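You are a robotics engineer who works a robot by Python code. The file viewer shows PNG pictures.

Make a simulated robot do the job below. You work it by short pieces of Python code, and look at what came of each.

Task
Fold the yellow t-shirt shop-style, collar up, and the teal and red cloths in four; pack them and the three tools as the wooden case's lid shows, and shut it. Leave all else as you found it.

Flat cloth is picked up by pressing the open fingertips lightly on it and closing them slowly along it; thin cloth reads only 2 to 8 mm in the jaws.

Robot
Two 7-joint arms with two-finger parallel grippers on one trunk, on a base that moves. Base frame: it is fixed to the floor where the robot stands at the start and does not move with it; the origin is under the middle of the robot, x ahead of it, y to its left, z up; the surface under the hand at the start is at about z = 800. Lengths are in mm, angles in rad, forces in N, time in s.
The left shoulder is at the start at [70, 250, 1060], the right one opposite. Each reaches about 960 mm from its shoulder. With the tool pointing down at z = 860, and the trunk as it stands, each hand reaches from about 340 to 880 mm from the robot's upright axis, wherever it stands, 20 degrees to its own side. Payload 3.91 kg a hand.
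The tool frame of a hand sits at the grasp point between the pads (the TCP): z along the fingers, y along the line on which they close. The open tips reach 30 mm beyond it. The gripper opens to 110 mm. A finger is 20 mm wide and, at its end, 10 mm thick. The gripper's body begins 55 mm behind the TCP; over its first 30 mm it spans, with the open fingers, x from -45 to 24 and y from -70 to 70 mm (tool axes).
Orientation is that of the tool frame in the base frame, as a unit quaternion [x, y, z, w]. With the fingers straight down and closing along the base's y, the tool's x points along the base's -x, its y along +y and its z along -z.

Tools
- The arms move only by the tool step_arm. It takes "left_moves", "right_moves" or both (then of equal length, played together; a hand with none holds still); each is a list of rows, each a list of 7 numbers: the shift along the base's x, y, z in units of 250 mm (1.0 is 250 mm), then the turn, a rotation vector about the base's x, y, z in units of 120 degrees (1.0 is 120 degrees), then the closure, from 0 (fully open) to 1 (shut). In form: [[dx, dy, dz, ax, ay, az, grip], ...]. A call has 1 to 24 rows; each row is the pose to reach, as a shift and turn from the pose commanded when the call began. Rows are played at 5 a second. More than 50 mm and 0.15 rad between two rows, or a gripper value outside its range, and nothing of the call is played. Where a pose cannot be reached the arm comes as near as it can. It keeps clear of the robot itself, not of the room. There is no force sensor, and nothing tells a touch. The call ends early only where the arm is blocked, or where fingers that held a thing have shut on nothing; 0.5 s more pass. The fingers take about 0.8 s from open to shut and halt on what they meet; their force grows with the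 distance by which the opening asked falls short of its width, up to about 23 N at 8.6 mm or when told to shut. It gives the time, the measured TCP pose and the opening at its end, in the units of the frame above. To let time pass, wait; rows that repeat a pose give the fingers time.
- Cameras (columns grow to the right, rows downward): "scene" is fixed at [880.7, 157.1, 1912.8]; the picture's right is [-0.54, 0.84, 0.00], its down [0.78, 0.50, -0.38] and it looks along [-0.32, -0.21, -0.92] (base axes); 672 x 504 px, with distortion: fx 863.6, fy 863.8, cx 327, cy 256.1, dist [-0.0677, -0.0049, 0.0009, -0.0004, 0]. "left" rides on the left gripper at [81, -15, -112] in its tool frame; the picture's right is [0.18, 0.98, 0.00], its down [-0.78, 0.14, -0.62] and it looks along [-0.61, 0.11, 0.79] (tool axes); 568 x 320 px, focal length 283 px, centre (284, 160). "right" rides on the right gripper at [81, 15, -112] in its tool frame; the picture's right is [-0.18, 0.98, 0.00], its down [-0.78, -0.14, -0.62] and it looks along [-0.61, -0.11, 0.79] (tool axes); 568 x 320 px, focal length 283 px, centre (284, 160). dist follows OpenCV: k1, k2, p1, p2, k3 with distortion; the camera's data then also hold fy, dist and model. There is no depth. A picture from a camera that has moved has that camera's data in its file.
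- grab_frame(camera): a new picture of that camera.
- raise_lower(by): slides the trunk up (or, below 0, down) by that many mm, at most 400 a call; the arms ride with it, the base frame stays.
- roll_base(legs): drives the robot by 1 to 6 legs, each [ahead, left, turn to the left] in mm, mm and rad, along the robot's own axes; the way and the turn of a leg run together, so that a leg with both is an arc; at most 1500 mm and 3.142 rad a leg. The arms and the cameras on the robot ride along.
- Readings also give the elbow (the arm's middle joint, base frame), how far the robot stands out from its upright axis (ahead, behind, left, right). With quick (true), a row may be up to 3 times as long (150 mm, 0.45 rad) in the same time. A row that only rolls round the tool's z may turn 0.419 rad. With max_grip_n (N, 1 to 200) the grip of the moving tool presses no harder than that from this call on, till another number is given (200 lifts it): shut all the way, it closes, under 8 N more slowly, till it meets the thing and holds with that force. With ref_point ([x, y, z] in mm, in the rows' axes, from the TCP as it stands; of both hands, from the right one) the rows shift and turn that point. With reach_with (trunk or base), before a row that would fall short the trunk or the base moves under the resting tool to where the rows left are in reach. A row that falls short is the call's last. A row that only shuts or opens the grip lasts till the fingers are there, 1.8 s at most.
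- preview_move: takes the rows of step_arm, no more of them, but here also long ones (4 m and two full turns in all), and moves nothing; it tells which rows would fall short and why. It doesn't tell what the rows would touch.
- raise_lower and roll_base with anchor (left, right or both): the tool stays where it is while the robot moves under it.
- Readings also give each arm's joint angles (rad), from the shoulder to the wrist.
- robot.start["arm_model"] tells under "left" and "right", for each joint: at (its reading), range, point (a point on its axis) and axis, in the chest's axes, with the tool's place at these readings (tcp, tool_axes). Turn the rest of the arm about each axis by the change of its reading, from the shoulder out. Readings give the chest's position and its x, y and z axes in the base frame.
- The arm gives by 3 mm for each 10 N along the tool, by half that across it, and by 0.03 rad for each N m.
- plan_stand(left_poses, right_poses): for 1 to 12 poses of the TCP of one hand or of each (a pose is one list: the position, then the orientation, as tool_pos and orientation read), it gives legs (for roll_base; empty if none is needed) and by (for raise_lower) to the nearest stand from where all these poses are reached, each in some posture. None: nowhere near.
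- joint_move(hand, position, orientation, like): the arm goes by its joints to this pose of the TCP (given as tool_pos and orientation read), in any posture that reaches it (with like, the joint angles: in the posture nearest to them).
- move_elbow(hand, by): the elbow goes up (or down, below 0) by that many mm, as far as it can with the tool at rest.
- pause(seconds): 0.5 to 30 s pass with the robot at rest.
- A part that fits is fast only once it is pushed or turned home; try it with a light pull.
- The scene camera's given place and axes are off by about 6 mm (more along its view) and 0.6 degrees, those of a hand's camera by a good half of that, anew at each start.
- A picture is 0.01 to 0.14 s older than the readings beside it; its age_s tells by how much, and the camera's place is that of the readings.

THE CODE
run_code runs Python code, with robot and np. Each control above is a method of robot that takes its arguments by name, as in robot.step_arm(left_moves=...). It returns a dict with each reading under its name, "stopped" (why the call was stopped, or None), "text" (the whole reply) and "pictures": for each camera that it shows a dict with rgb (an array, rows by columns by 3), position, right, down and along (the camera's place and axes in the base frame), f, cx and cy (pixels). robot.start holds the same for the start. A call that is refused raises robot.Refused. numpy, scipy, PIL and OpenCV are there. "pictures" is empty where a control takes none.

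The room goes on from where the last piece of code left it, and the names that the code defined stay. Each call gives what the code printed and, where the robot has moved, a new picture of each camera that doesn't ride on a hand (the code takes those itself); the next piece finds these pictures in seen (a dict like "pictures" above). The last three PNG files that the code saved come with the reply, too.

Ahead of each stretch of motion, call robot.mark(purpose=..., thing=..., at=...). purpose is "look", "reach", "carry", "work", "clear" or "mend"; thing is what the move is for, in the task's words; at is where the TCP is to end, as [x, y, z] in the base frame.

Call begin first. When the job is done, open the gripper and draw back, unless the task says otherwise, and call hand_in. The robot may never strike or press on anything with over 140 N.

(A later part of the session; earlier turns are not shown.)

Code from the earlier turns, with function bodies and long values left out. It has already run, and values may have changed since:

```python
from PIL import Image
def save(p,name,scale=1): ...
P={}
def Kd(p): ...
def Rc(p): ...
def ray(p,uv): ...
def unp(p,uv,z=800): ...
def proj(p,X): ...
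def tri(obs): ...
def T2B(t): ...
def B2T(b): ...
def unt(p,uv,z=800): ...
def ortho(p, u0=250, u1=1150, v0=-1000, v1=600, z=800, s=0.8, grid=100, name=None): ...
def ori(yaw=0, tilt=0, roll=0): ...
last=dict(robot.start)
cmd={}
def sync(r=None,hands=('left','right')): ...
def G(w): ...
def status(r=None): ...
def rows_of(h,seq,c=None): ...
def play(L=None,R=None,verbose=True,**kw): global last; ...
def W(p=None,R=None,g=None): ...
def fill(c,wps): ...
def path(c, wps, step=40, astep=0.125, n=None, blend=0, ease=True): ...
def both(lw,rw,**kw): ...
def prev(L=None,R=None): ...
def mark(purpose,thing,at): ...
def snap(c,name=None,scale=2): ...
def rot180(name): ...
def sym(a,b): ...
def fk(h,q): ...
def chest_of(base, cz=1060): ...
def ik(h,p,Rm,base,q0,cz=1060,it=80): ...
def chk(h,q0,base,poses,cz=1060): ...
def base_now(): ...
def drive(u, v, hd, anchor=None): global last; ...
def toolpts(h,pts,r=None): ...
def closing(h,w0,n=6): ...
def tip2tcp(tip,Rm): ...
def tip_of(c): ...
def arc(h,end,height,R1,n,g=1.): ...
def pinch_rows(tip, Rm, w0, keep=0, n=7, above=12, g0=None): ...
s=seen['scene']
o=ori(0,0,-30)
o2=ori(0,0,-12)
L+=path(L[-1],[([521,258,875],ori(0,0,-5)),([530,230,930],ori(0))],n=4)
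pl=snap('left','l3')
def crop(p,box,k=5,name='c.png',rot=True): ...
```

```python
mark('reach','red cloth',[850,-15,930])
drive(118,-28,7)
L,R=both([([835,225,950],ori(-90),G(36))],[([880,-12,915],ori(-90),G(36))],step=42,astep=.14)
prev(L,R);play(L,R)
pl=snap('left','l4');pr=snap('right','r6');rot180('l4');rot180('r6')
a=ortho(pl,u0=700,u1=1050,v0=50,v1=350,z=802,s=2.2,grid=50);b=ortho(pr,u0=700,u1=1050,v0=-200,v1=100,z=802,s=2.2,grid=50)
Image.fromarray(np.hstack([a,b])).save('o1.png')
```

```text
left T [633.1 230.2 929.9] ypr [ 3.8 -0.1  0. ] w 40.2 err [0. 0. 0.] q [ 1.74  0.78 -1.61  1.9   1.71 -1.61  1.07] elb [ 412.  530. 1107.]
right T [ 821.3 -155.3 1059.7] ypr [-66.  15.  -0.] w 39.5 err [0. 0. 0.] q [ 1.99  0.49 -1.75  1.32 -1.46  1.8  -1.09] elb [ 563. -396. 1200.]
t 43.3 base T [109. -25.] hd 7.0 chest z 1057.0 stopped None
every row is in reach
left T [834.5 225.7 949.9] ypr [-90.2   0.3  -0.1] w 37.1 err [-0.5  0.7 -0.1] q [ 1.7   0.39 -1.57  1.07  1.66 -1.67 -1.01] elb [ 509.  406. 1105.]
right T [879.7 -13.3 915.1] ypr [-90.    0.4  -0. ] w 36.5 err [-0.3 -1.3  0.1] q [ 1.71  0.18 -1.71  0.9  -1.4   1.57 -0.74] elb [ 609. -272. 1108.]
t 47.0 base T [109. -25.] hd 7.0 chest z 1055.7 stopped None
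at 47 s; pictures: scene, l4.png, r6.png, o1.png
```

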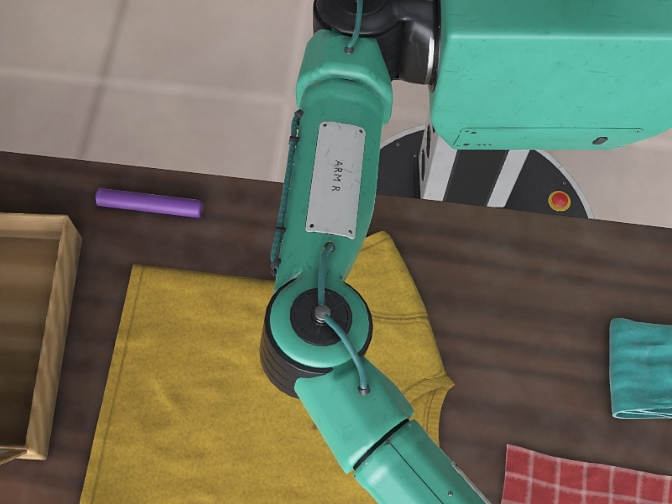

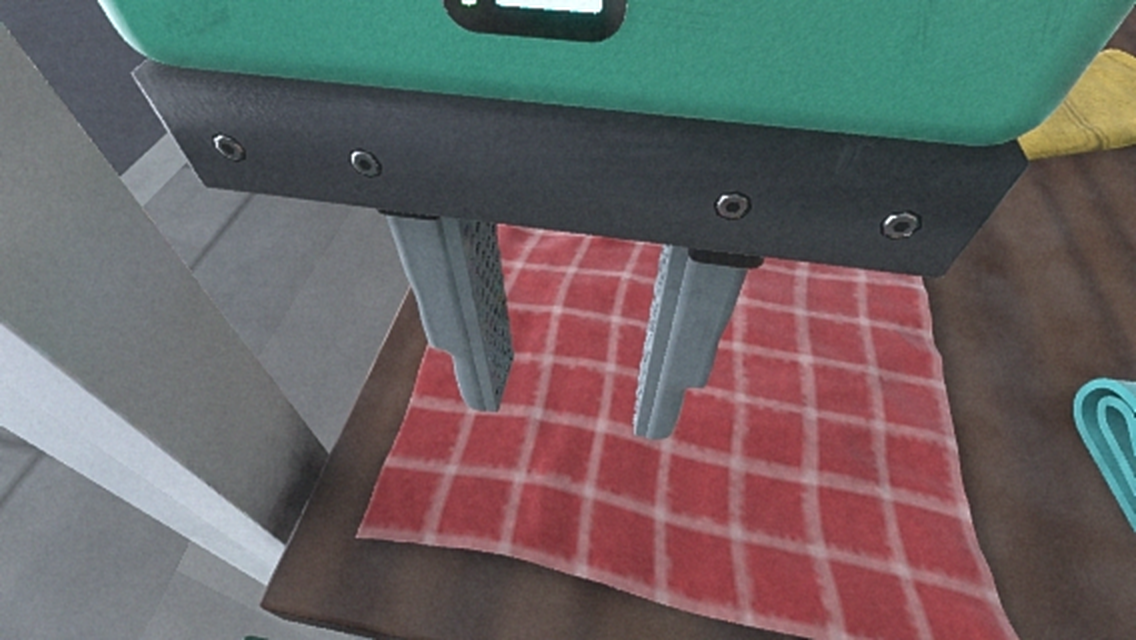

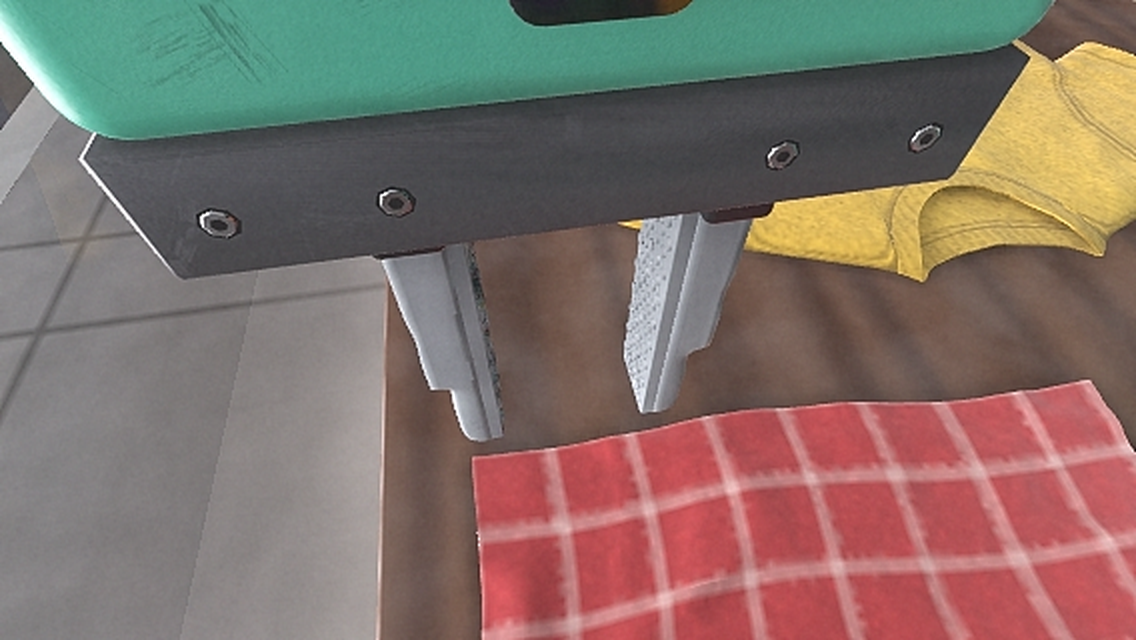

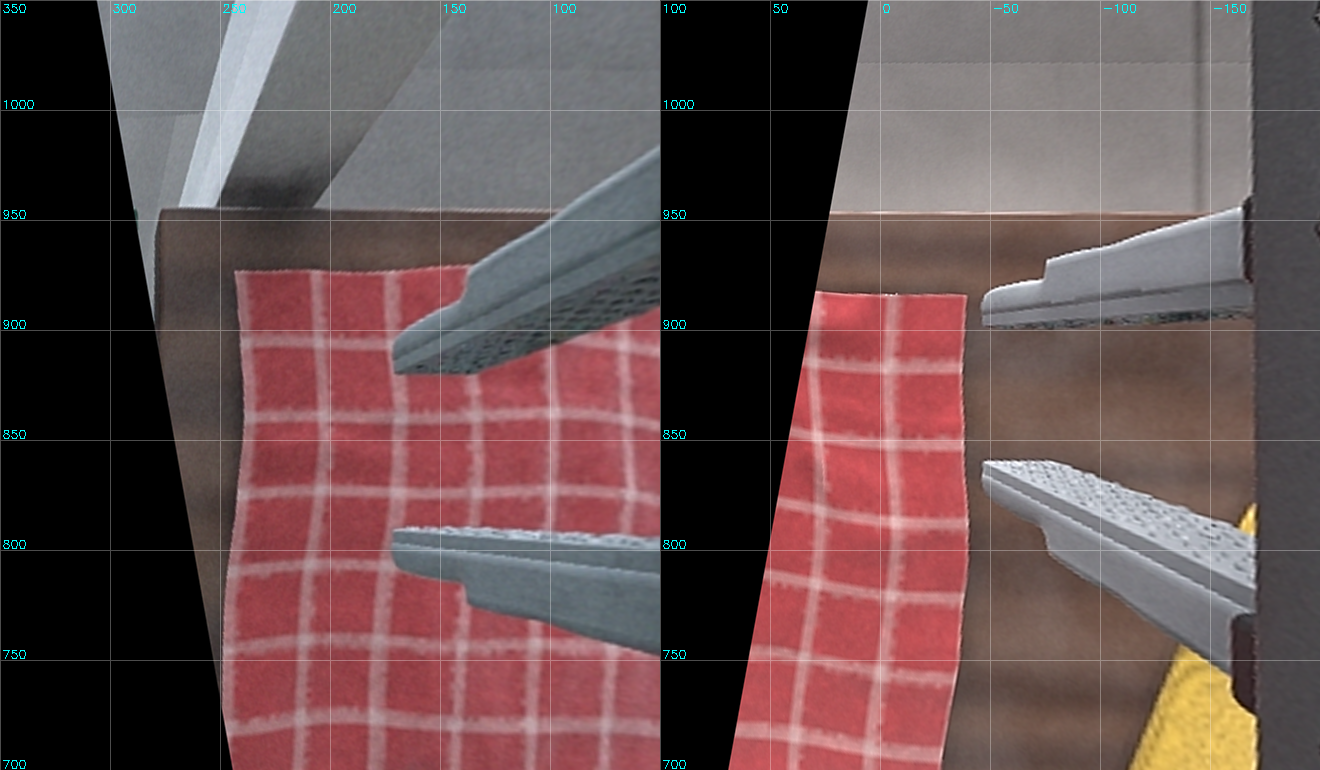

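```python
o=ori(-90,0,2.5)
rl=pinch_rows([665,234,799],o,38,keep=0);rr=pinch_rows([652,-4,798.5],o,38,keep=0)
def jig(rows):
    # keep the closing rows flowing: a slow 3 mm shift along the way
    return rows
L,R=both([(rl[0][0]+[0,0,35],o,G(38))],[(rr[0][0]+[0,0,35],o,G(38))],step=42)
mark('reach','red cloth',rr[0][0]+[0,0,35])
play(L,R)
pl=snap('left','l4');pr=snap('right','r6');rot180('l4');rot180('r6')
a=ortho(pl,u0=500,u1=850,v0=50,v1=350,z=802,s=2.2,grid=50);b=ortho(pr,u0=500,u1=850,v0=-200,v1=100,z=802,s=2.2,grid=50)
Image.fromarray(np.hstack([a,b])).save('o1.png')
```

```text
left T [663.2 233.9 876. ] ypr [-90.1  -0.    2.4] w 37.1 err [-0.5 -0.1  0. ] q [ 1.61  0.76 -1.6   1.84  1.56 -1.54 -0.61] elb [ 422.  525. 1072.]
right T [649.9  -5.6 875.8] ypr [-89.9   0.2   2.5] w 36.5 err [-0.8 -1.6  0.3] q [ 1.74  0.43 -1.75  1.84 -1.5   1.42 -0.06] elb [ 594. -371. 1120.]
t 48.9 base T [109. -25.] hd 7.0 chest z 1059.0 stopped None
at 49 s; pictures: scene, l4.png, r6.png, o1.png
```

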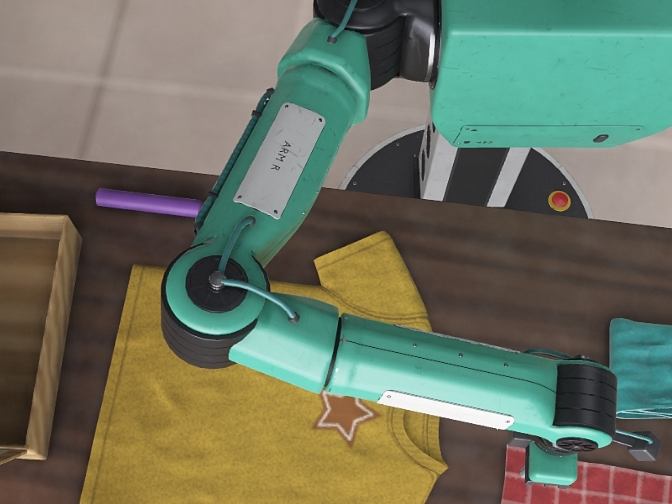

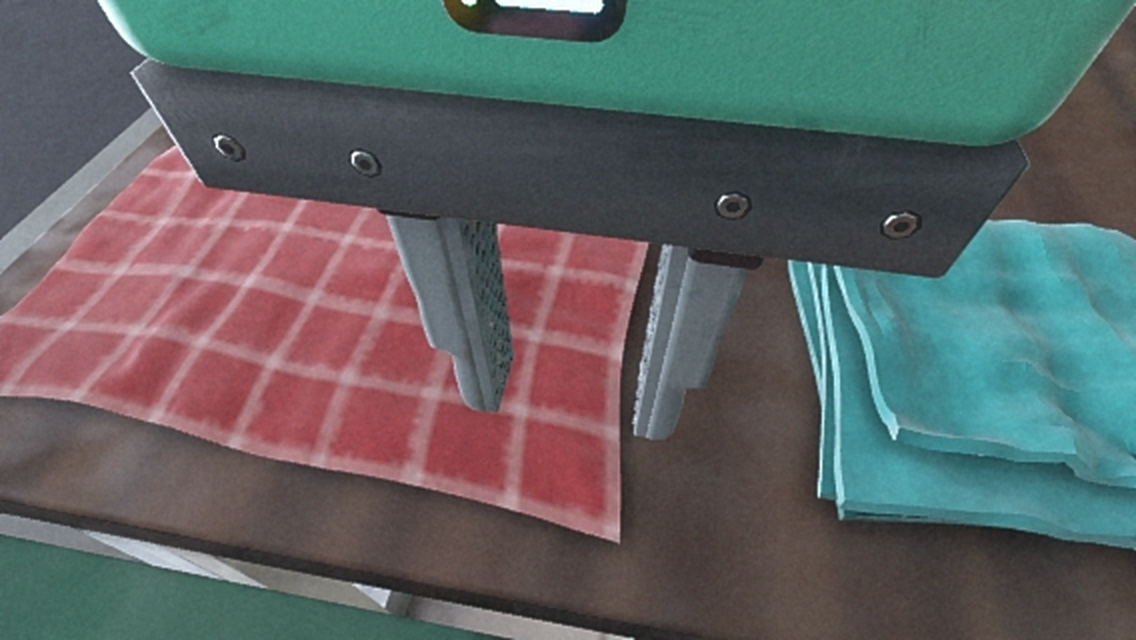

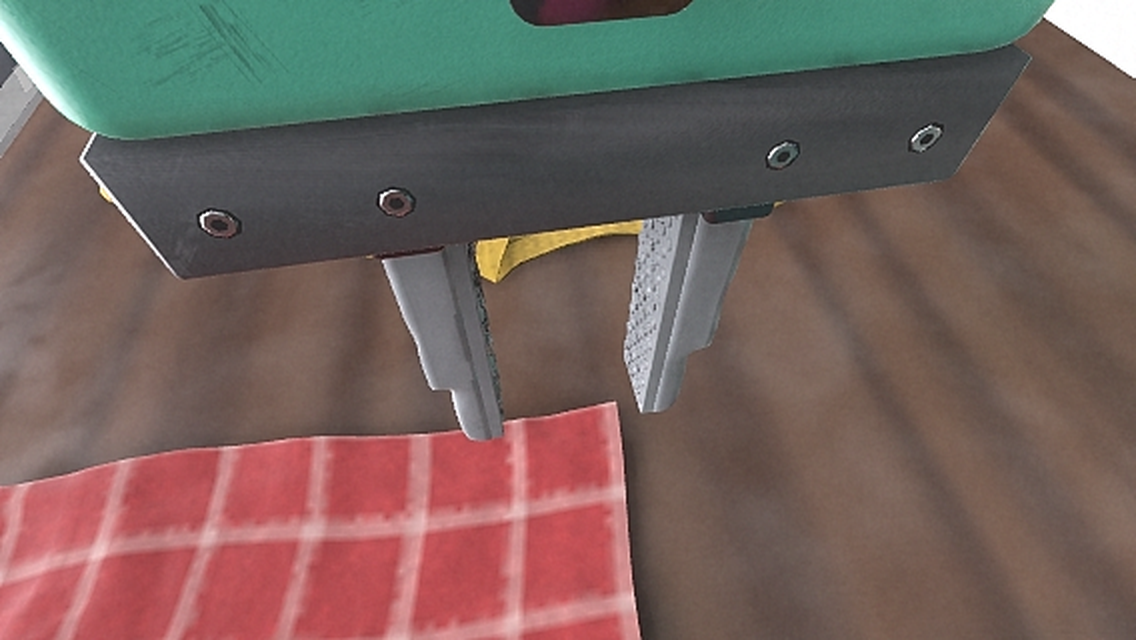

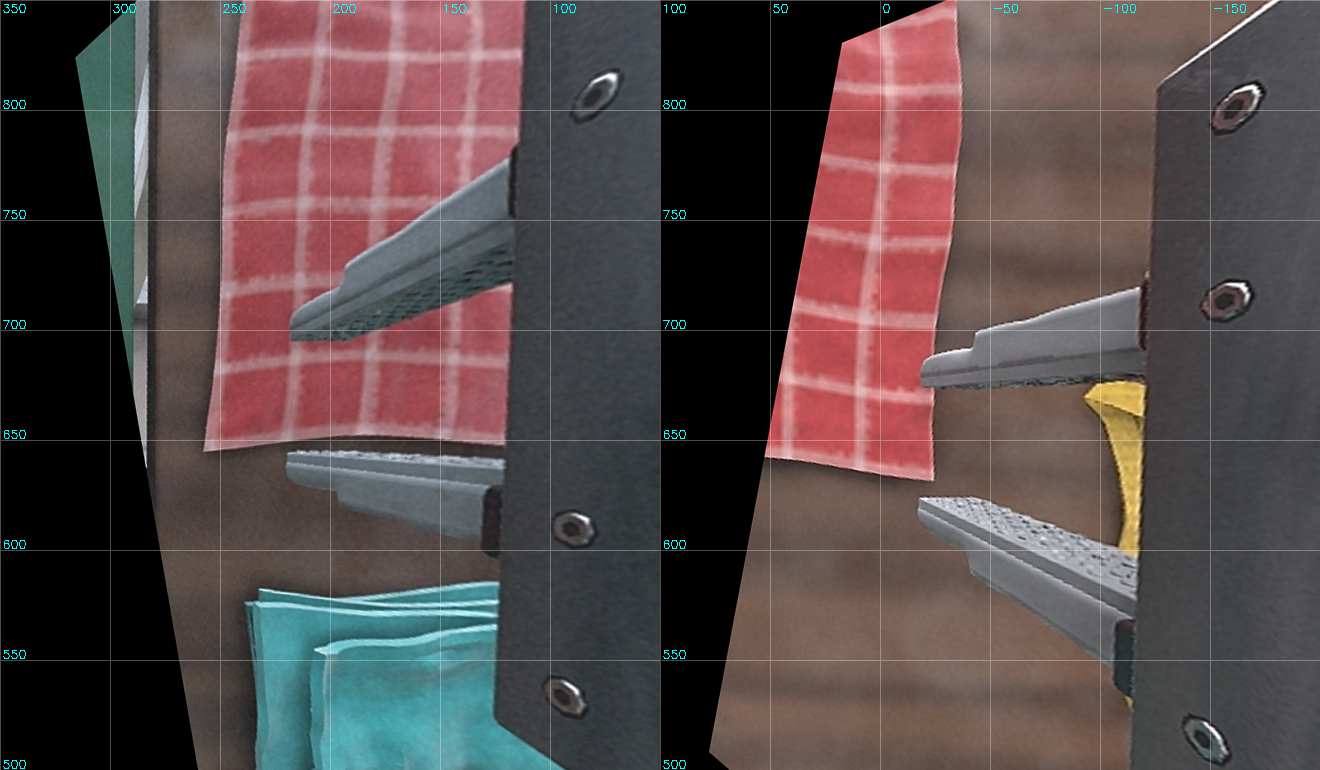

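```python
rl=pinch_rows([665,234,799],o,38,keep=1);rr=pinch_rows([652,-4,798.5],o,38,keep=1)
mark('reach','red cloth',rr[-1][0])
play(rl,rr)
if min(last['left_gripper_width'],last['right_gripper_width'])>1.5:
    mark('work','red cloth',[672,-6,965])
    L,R=both([([684,232,965],ori(-90))],[([672,-6,965],ori(-90))],step=30)
    play(L,R)
pl=snap('left','l4');pr=snap('right','r6');rot180('l4');rot180('r6')
a=ortho(pl,u0=600,u1=950,v0=50,v1=350,z=802,s=2.2,grid=50);b=ortho(pr,u0=600,u1=950,v0=-200,v1=100,z=802,s=2.2,grid=50)
Image.fromarray(np.hstack([a,b])).save('o1.png')
```

```text
left T [678.4 233.8 829.6] ypr [-90.    0.1   2.5] w 0.0 err [-1.3 -0.2  0.6] q [ 1.54  0.73 -1.62  1.78  1.49 -1.48 -0.64] elb [ 430.  518. 1048.]
right T [666.2  -6.  829.4] ypr [-89.9   0.3   2.3] w 0.0 err [-0.5 -2.   0.9] q [ 1.67  0.42 -1.79  1.79 -1.57  1.38 -0.09] elb [ 599. -365. 1092.]
t 51.5 base T [109. -25.] hd 7.0 chest z 1059.0 stopped None
at 52 s; pictures: scene, l4.png, r6.png, o1.png
```

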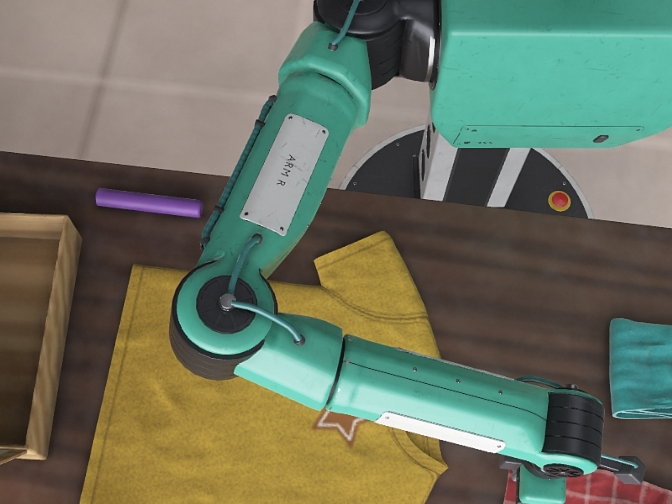

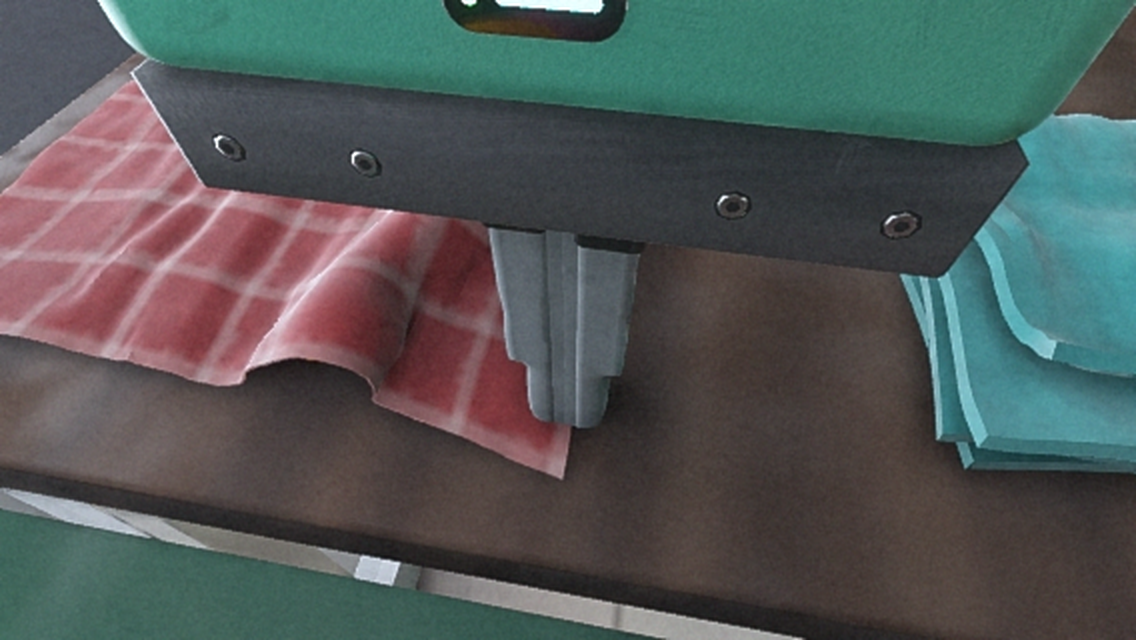

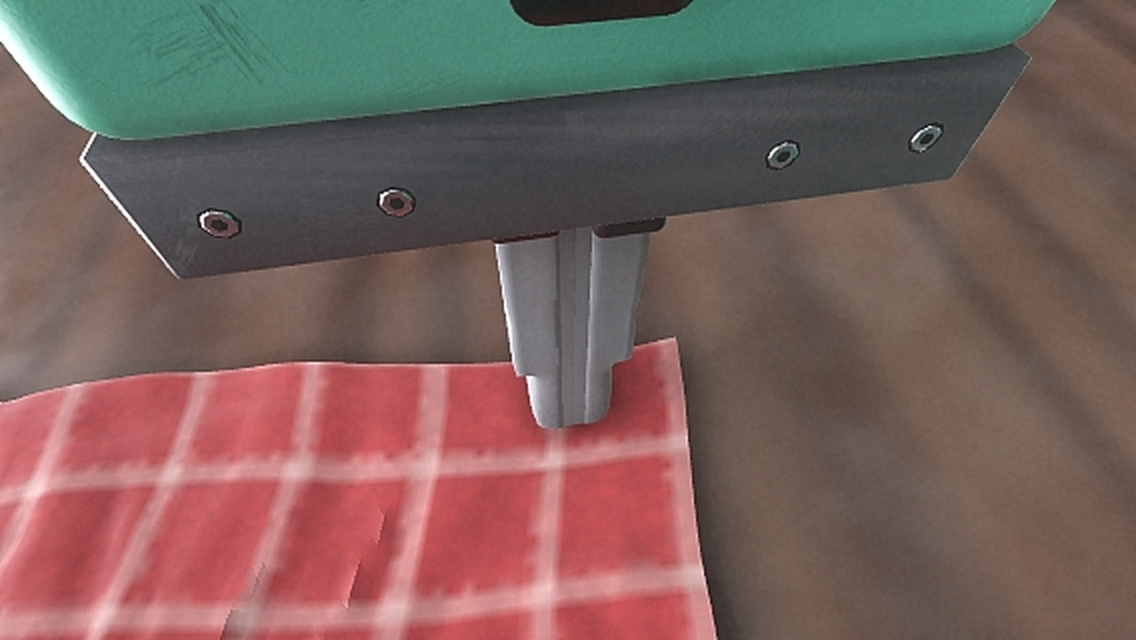

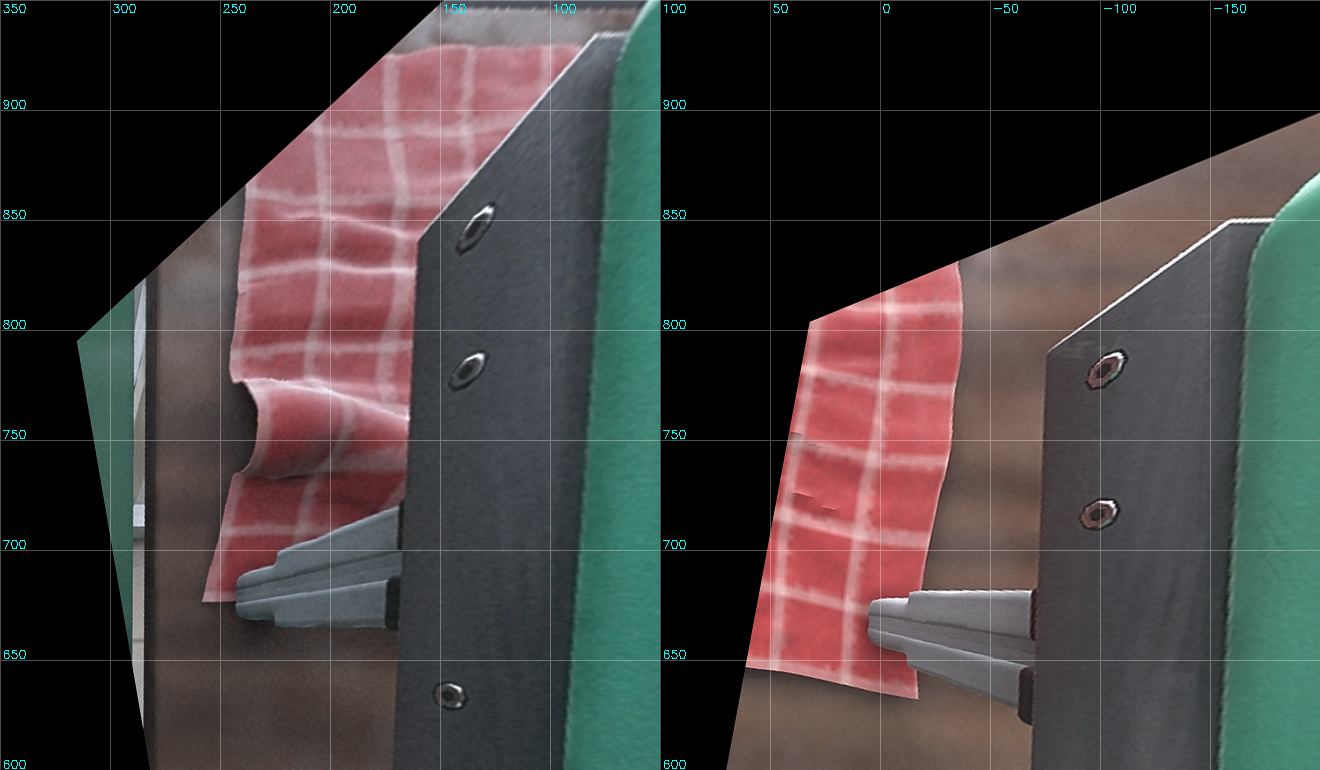

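```python
def zerr(h): return last[h+'_tool_pos'][2]-cmd[h][0][2]
def touch(hands,want=2.8,tries=3):
    for k in range(tries):
        rows={}
        for h in hands:
            e=zerr(h)
            if e<want-1.0:
                p,Rm,g=cmd[h]; rows[h]=[(p-[0,0,max(want-e,1.2)+(0.8 if e<1.2 else 0)],Rm,g)]
        if not rows: break
        play(rows.get('left'),rows.get('right'),verbose=False)
    print('touch',{h:(round(last[h+'_tool_pos'][2],1),round(zerr(h),1)) for h in hands})
o=ori(-90)
mark('mend','red cloth',[660,0,826])
L=[W([684,234,840],o,G(12)),W([698,234,842],o,G(38)),W([701,234,834],o,G(38)),W([701,234,826.5],o,G(38))]
R=[W([665,-3,840],o,G(12)),W([661,2,842],o,G(38)),W([660,3,834],o,G(38)),W([660,3,825.5],o,G(38))]
play(L,R);touch(['left','right'])
pl=snap('left','l4');pr=snap('right','r6');rot180('l4');rot180('r6')
```

```text
left T [700.5 234.3 829.2] ypr [-90.1   0.4  -0.2] w 37.9 err [-0.5  0.3  2.7] q [ 1.55  0.68 -1.64  1.67  1.55 -1.49 -0.7 ] elb [ 444.  503. 1051.]
right T [658.5   1.2 827. ] ypr [-89.9   0.1   0.1] w 37.9 err [-1.5 -1.8  1.5] q [ 1.67  0.4  -1.79  1.77 -1.52  1.37 -0.1 ] elb [ 600. -359. 1091.]
t 52.8 base T [109. -25.] hd 7.0 chest z 1058.0 stopped None
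touch {'left': (829.2, np.float64(2.7)), 'right': (826.9, np.float64(2.7))}
at 53 s; pictures: scene, l4.png, r6.png
```

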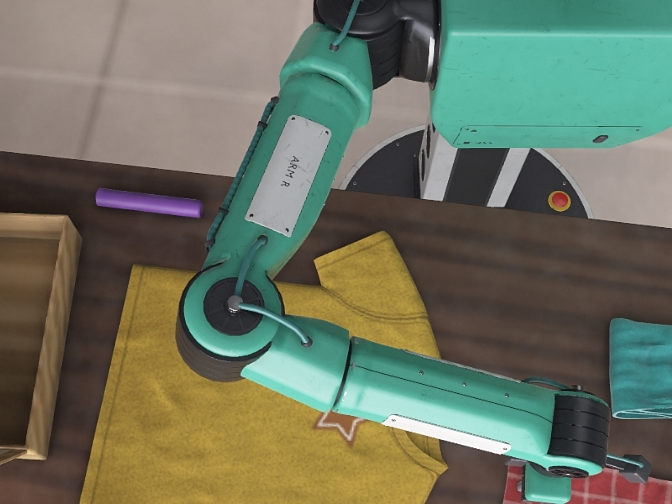

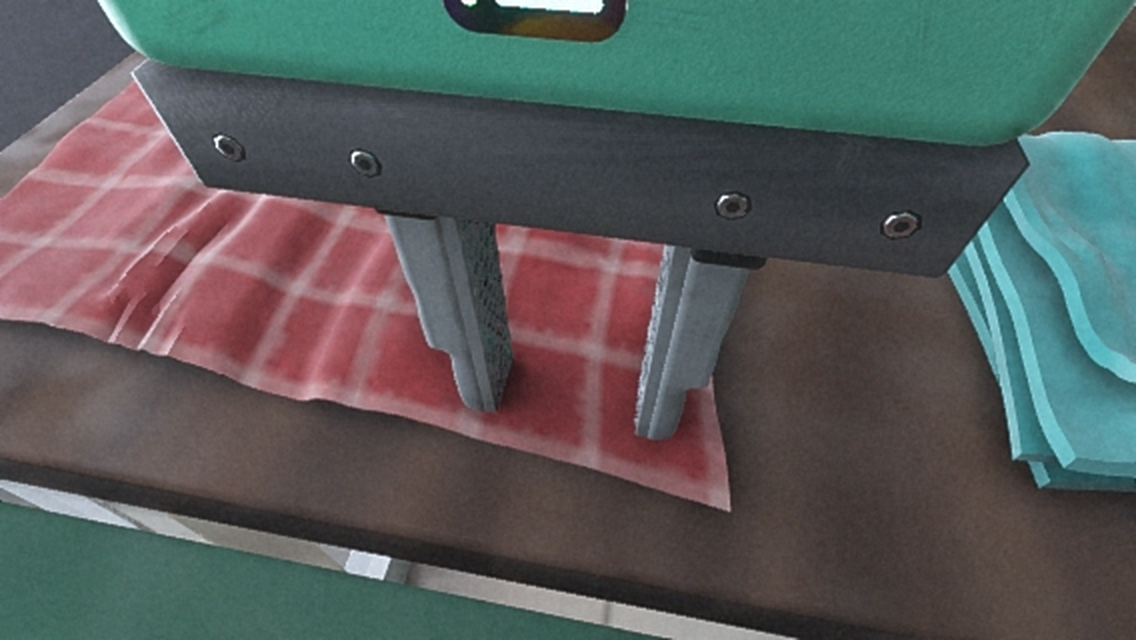

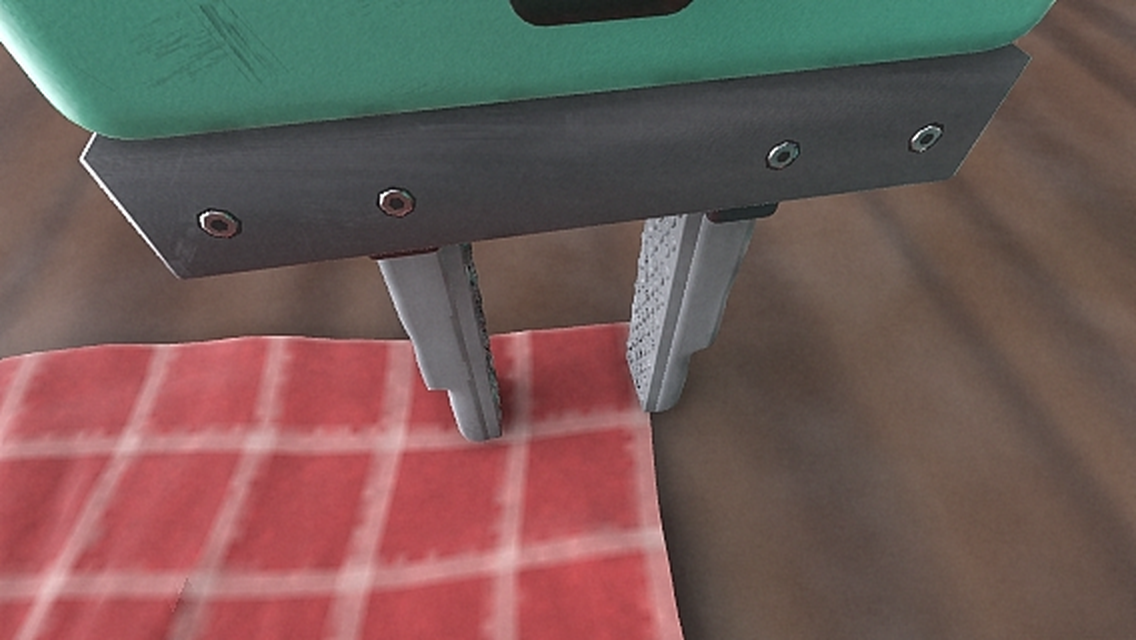

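```python
o=ori(-90)
mark('mend','red cloth',[683,234,826])
play(L=[W([699,234,837],o,G(38)),W([684,234,837],o,G(38)),W([683,234,826.5],o,G(38))]);touch(['left','right'])
def close_rows(h,w0,shift=(0,0,0),n=7):
    p,Rm,g=cmd[h];sh=np.array(shift,float)
    out=[(p+sh*(i+1)/n,Rm,G(w)) for i,w in enumerate(np.linspace(w0,0,n+1)[1:])]
    return out+[out[-1]]
mark('work','red cloth',[652,3,825])
play(close_rows('left',38,(-8,0,0)),close_rows('right',38,(-8,0,0)))
pl=snap('left','l4');pr=snap('right','r6');rot180('l4');rot180('r6')
```

```text
left T [682.3 234.4 829.4] ypr [-90.1   0.4  -0. ] w 38.1 err [-0.7  0.4  2.9] q [ 1.55  0.71 -1.63  1.74  1.54 -1.49 -0.66] elb [ 436.  513. 1050.]
right T [658.6   1.  826.9] ypr [-89.9   0.1   0.1] w 37.9 err [-1.4 -2.   2.7] q [ 1.67  0.4  -1.79  1.77 -1.52  1.37 -0.1 ] elb [ 600. -359. 1091.]
t 54.0 base T [109. -25.] hd 7.0 chest z 1058.0 stopped None
touch {'left': (829.4, np.float64(2.9)), 'right': (826.9, np.float64(2.7))}
left T [674.3 234.  829.4] ypr [-90.1   0.3   0.2] w 2.1 err [-0.7  0.   2.9] q [ 1.55  0.73 -1.63  1.77  1.53 -1.49 -0.65] elb [ 432.  516. 1049.]
right T [651.3   1.5 827.1] ypr [-89.9  -0.2   0.1] w 2.1 err [-0.7 -1.5  2.9] q [ 1.67  0.4  -1.79  1.8  -1.52  1.37 -0.08] elb [ 600. -361. 1091.]
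t 55.8 base T [109. -25.] hd 7.0 chest z 1057.8 stopped None
at 56 s; pictures: scene, l4.png, r6.png
```

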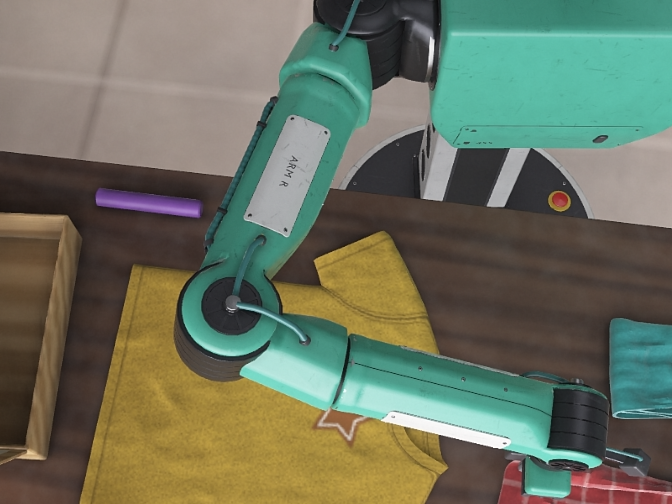

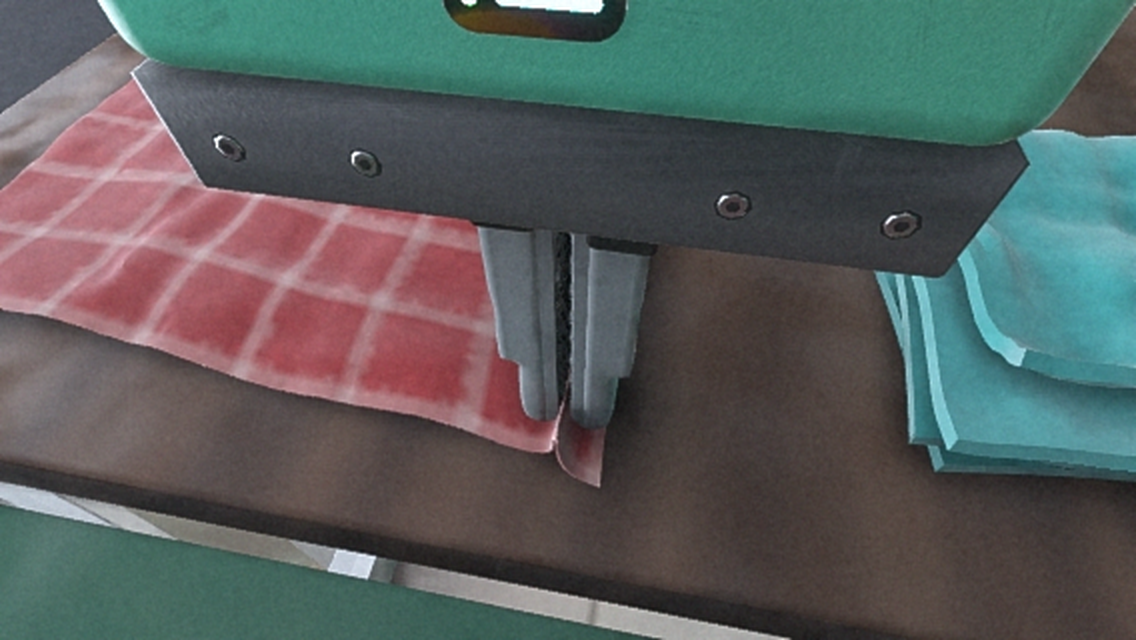

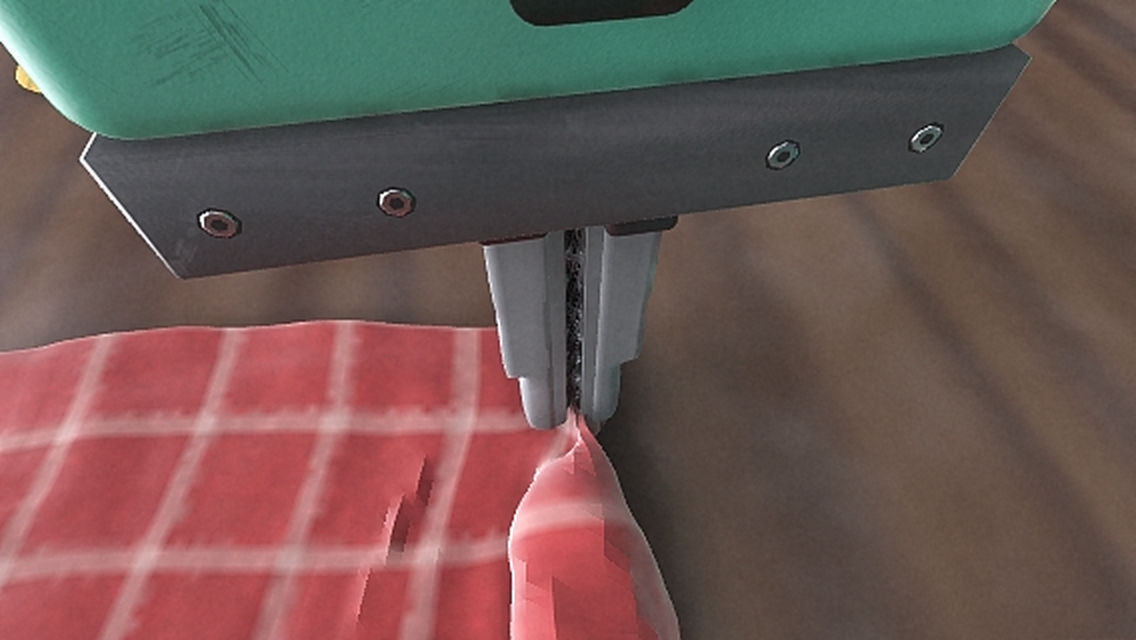

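```python
mark('work','red cloth',[665,0,950])
L,R=both([([678,231,950],ori(-90))],[([668,0,950],ori(-90))],step=30)
play(L,R)
pl=snap('left','l4');pr=snap('right','r6');rot180('l4');rot180('r6')
a=ortho(pl,u0=600,u1=950,v0=50,v1=350,z=800,s=2.2,grid=50);b=ortho(pr,u0=600,u1=950,v0=-200,v1=100,z=800,s=2.2,grid=50)
Image.fromarray(np.hstack([a,b])).save('o1.png')
```

```text
left T [676.8 231.3 950.9] ypr [-90.1   0.3  -0.1] w 2.1 err [-1.2  0.3  0.9] q [ 1.71  0.71 -1.54  1.74  1.7  -1.67 -0.65] elb [ 433.  511. 1103.]
right T [667.4  -1.9 950.4] ypr [-89.9  -0.1  -0.1] w 2.1 err [-0.6 -1.9  0.4] q [ 1.83  0.42 -1.68  1.74 -1.34  1.53 -0.15] elb [ 588. -366. 1152.]
t 57.6 base T [109. -25.] hd 7.0 chest z 1057.7 stopped None
at 58 s; pictures: scene, l4.png, r6.png, o1.png
```

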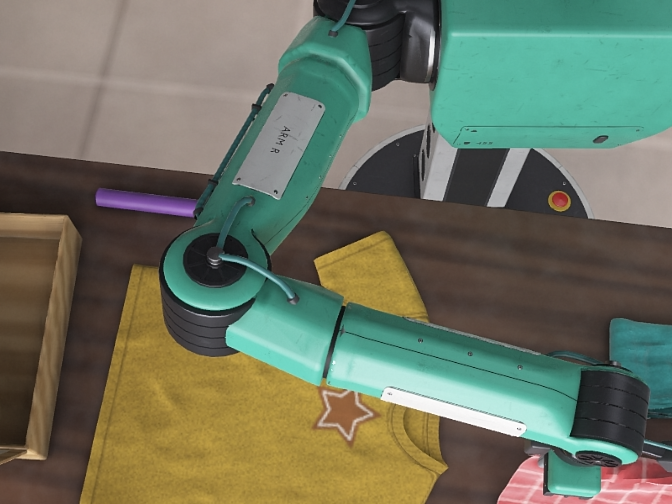

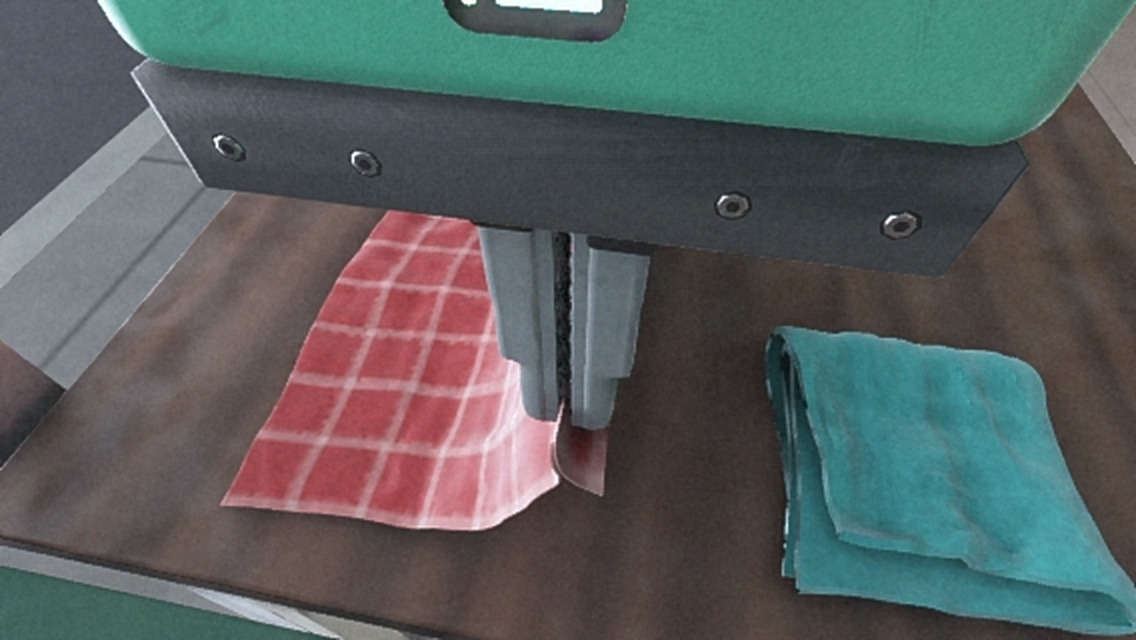

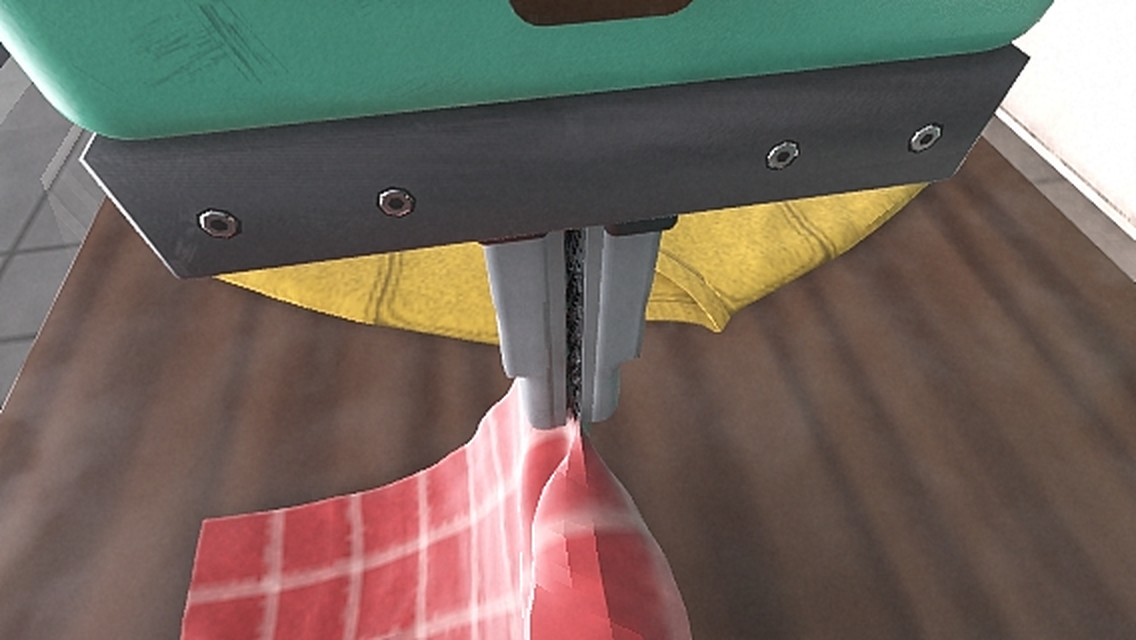

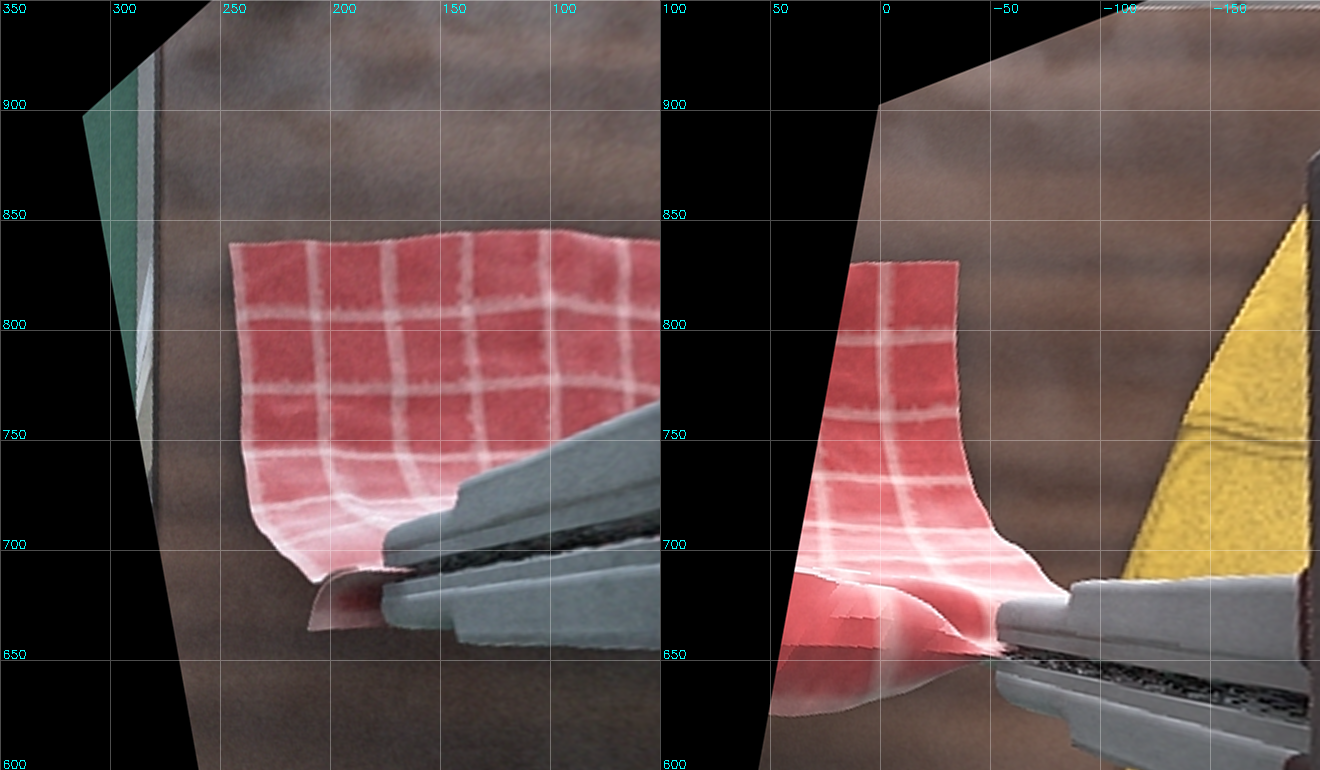

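```python
def tipath(h,tips,n=None,**kw):
    return path(h,[(tip2tcp(t,Rm),Rm,g) for t,Rm,g in tips],n=n,**kw)
o1=ori(-90);o2=ori(-90,0,-8);o3=ori(-90,0,-20)
L=tipath('left',[([682,228,880],o1,1.),([735,226,866],o2,1.),([793,223,815],o3,1.)],n=9,blend=15)
R=tipath('right',[([674,-4,880],o1,1.),([730,-7,866],o2,1.),([790,-9,812],o3,1.)],n=9,blend=15)
o4=ori(-90,0,-5)
L+=tipath(L[-1],[([793,223,817],o4,G(74))],n=3);R+=tipath(R[-1],[([790,-9,815],o4,G(74))],n=3)
mark('work','red cloth',R[-1][0])
play(L,R)
pl=snap('left','l4');pr=snap('right','r6');rot180('l4');rot180('r6')
a=ortho(pl,u0=600,u1=950,v0=50,v1=350,z=800,s=2.2,grid=50);b=ortho(pr,u0=600,u1=950,v0=-200,v1=100,z=800,s=2.2,grid=50)
Image.fromarray(np.hstack([a,b])).save('o1.png')
```

```text
left T [794.6 223.4 847.2] ypr [-89.9   0.2  -4.8] w 73.4 err [-1.   0.4  0.3] q [ 1.57  0.45 -1.62  1.22  1.64 -1.58 -0.92] elb [ 500.  429. 1058.]
right T [791.8 -11.  845.1] ypr [-89.9  -0.   -4.9] w 73.6 err [-0.8 -2.   0.2] q [ 1.65  0.31 -1.75  1.27 -1.38  1.48 -0.52] elb [ 608. -324. 1084.]
t 60.5 base T [109. -25.] hd 7.0 chest z 1057.6 stopped None
at 60 s; pictures: scene, l4.png, r6.png, o1.png
```

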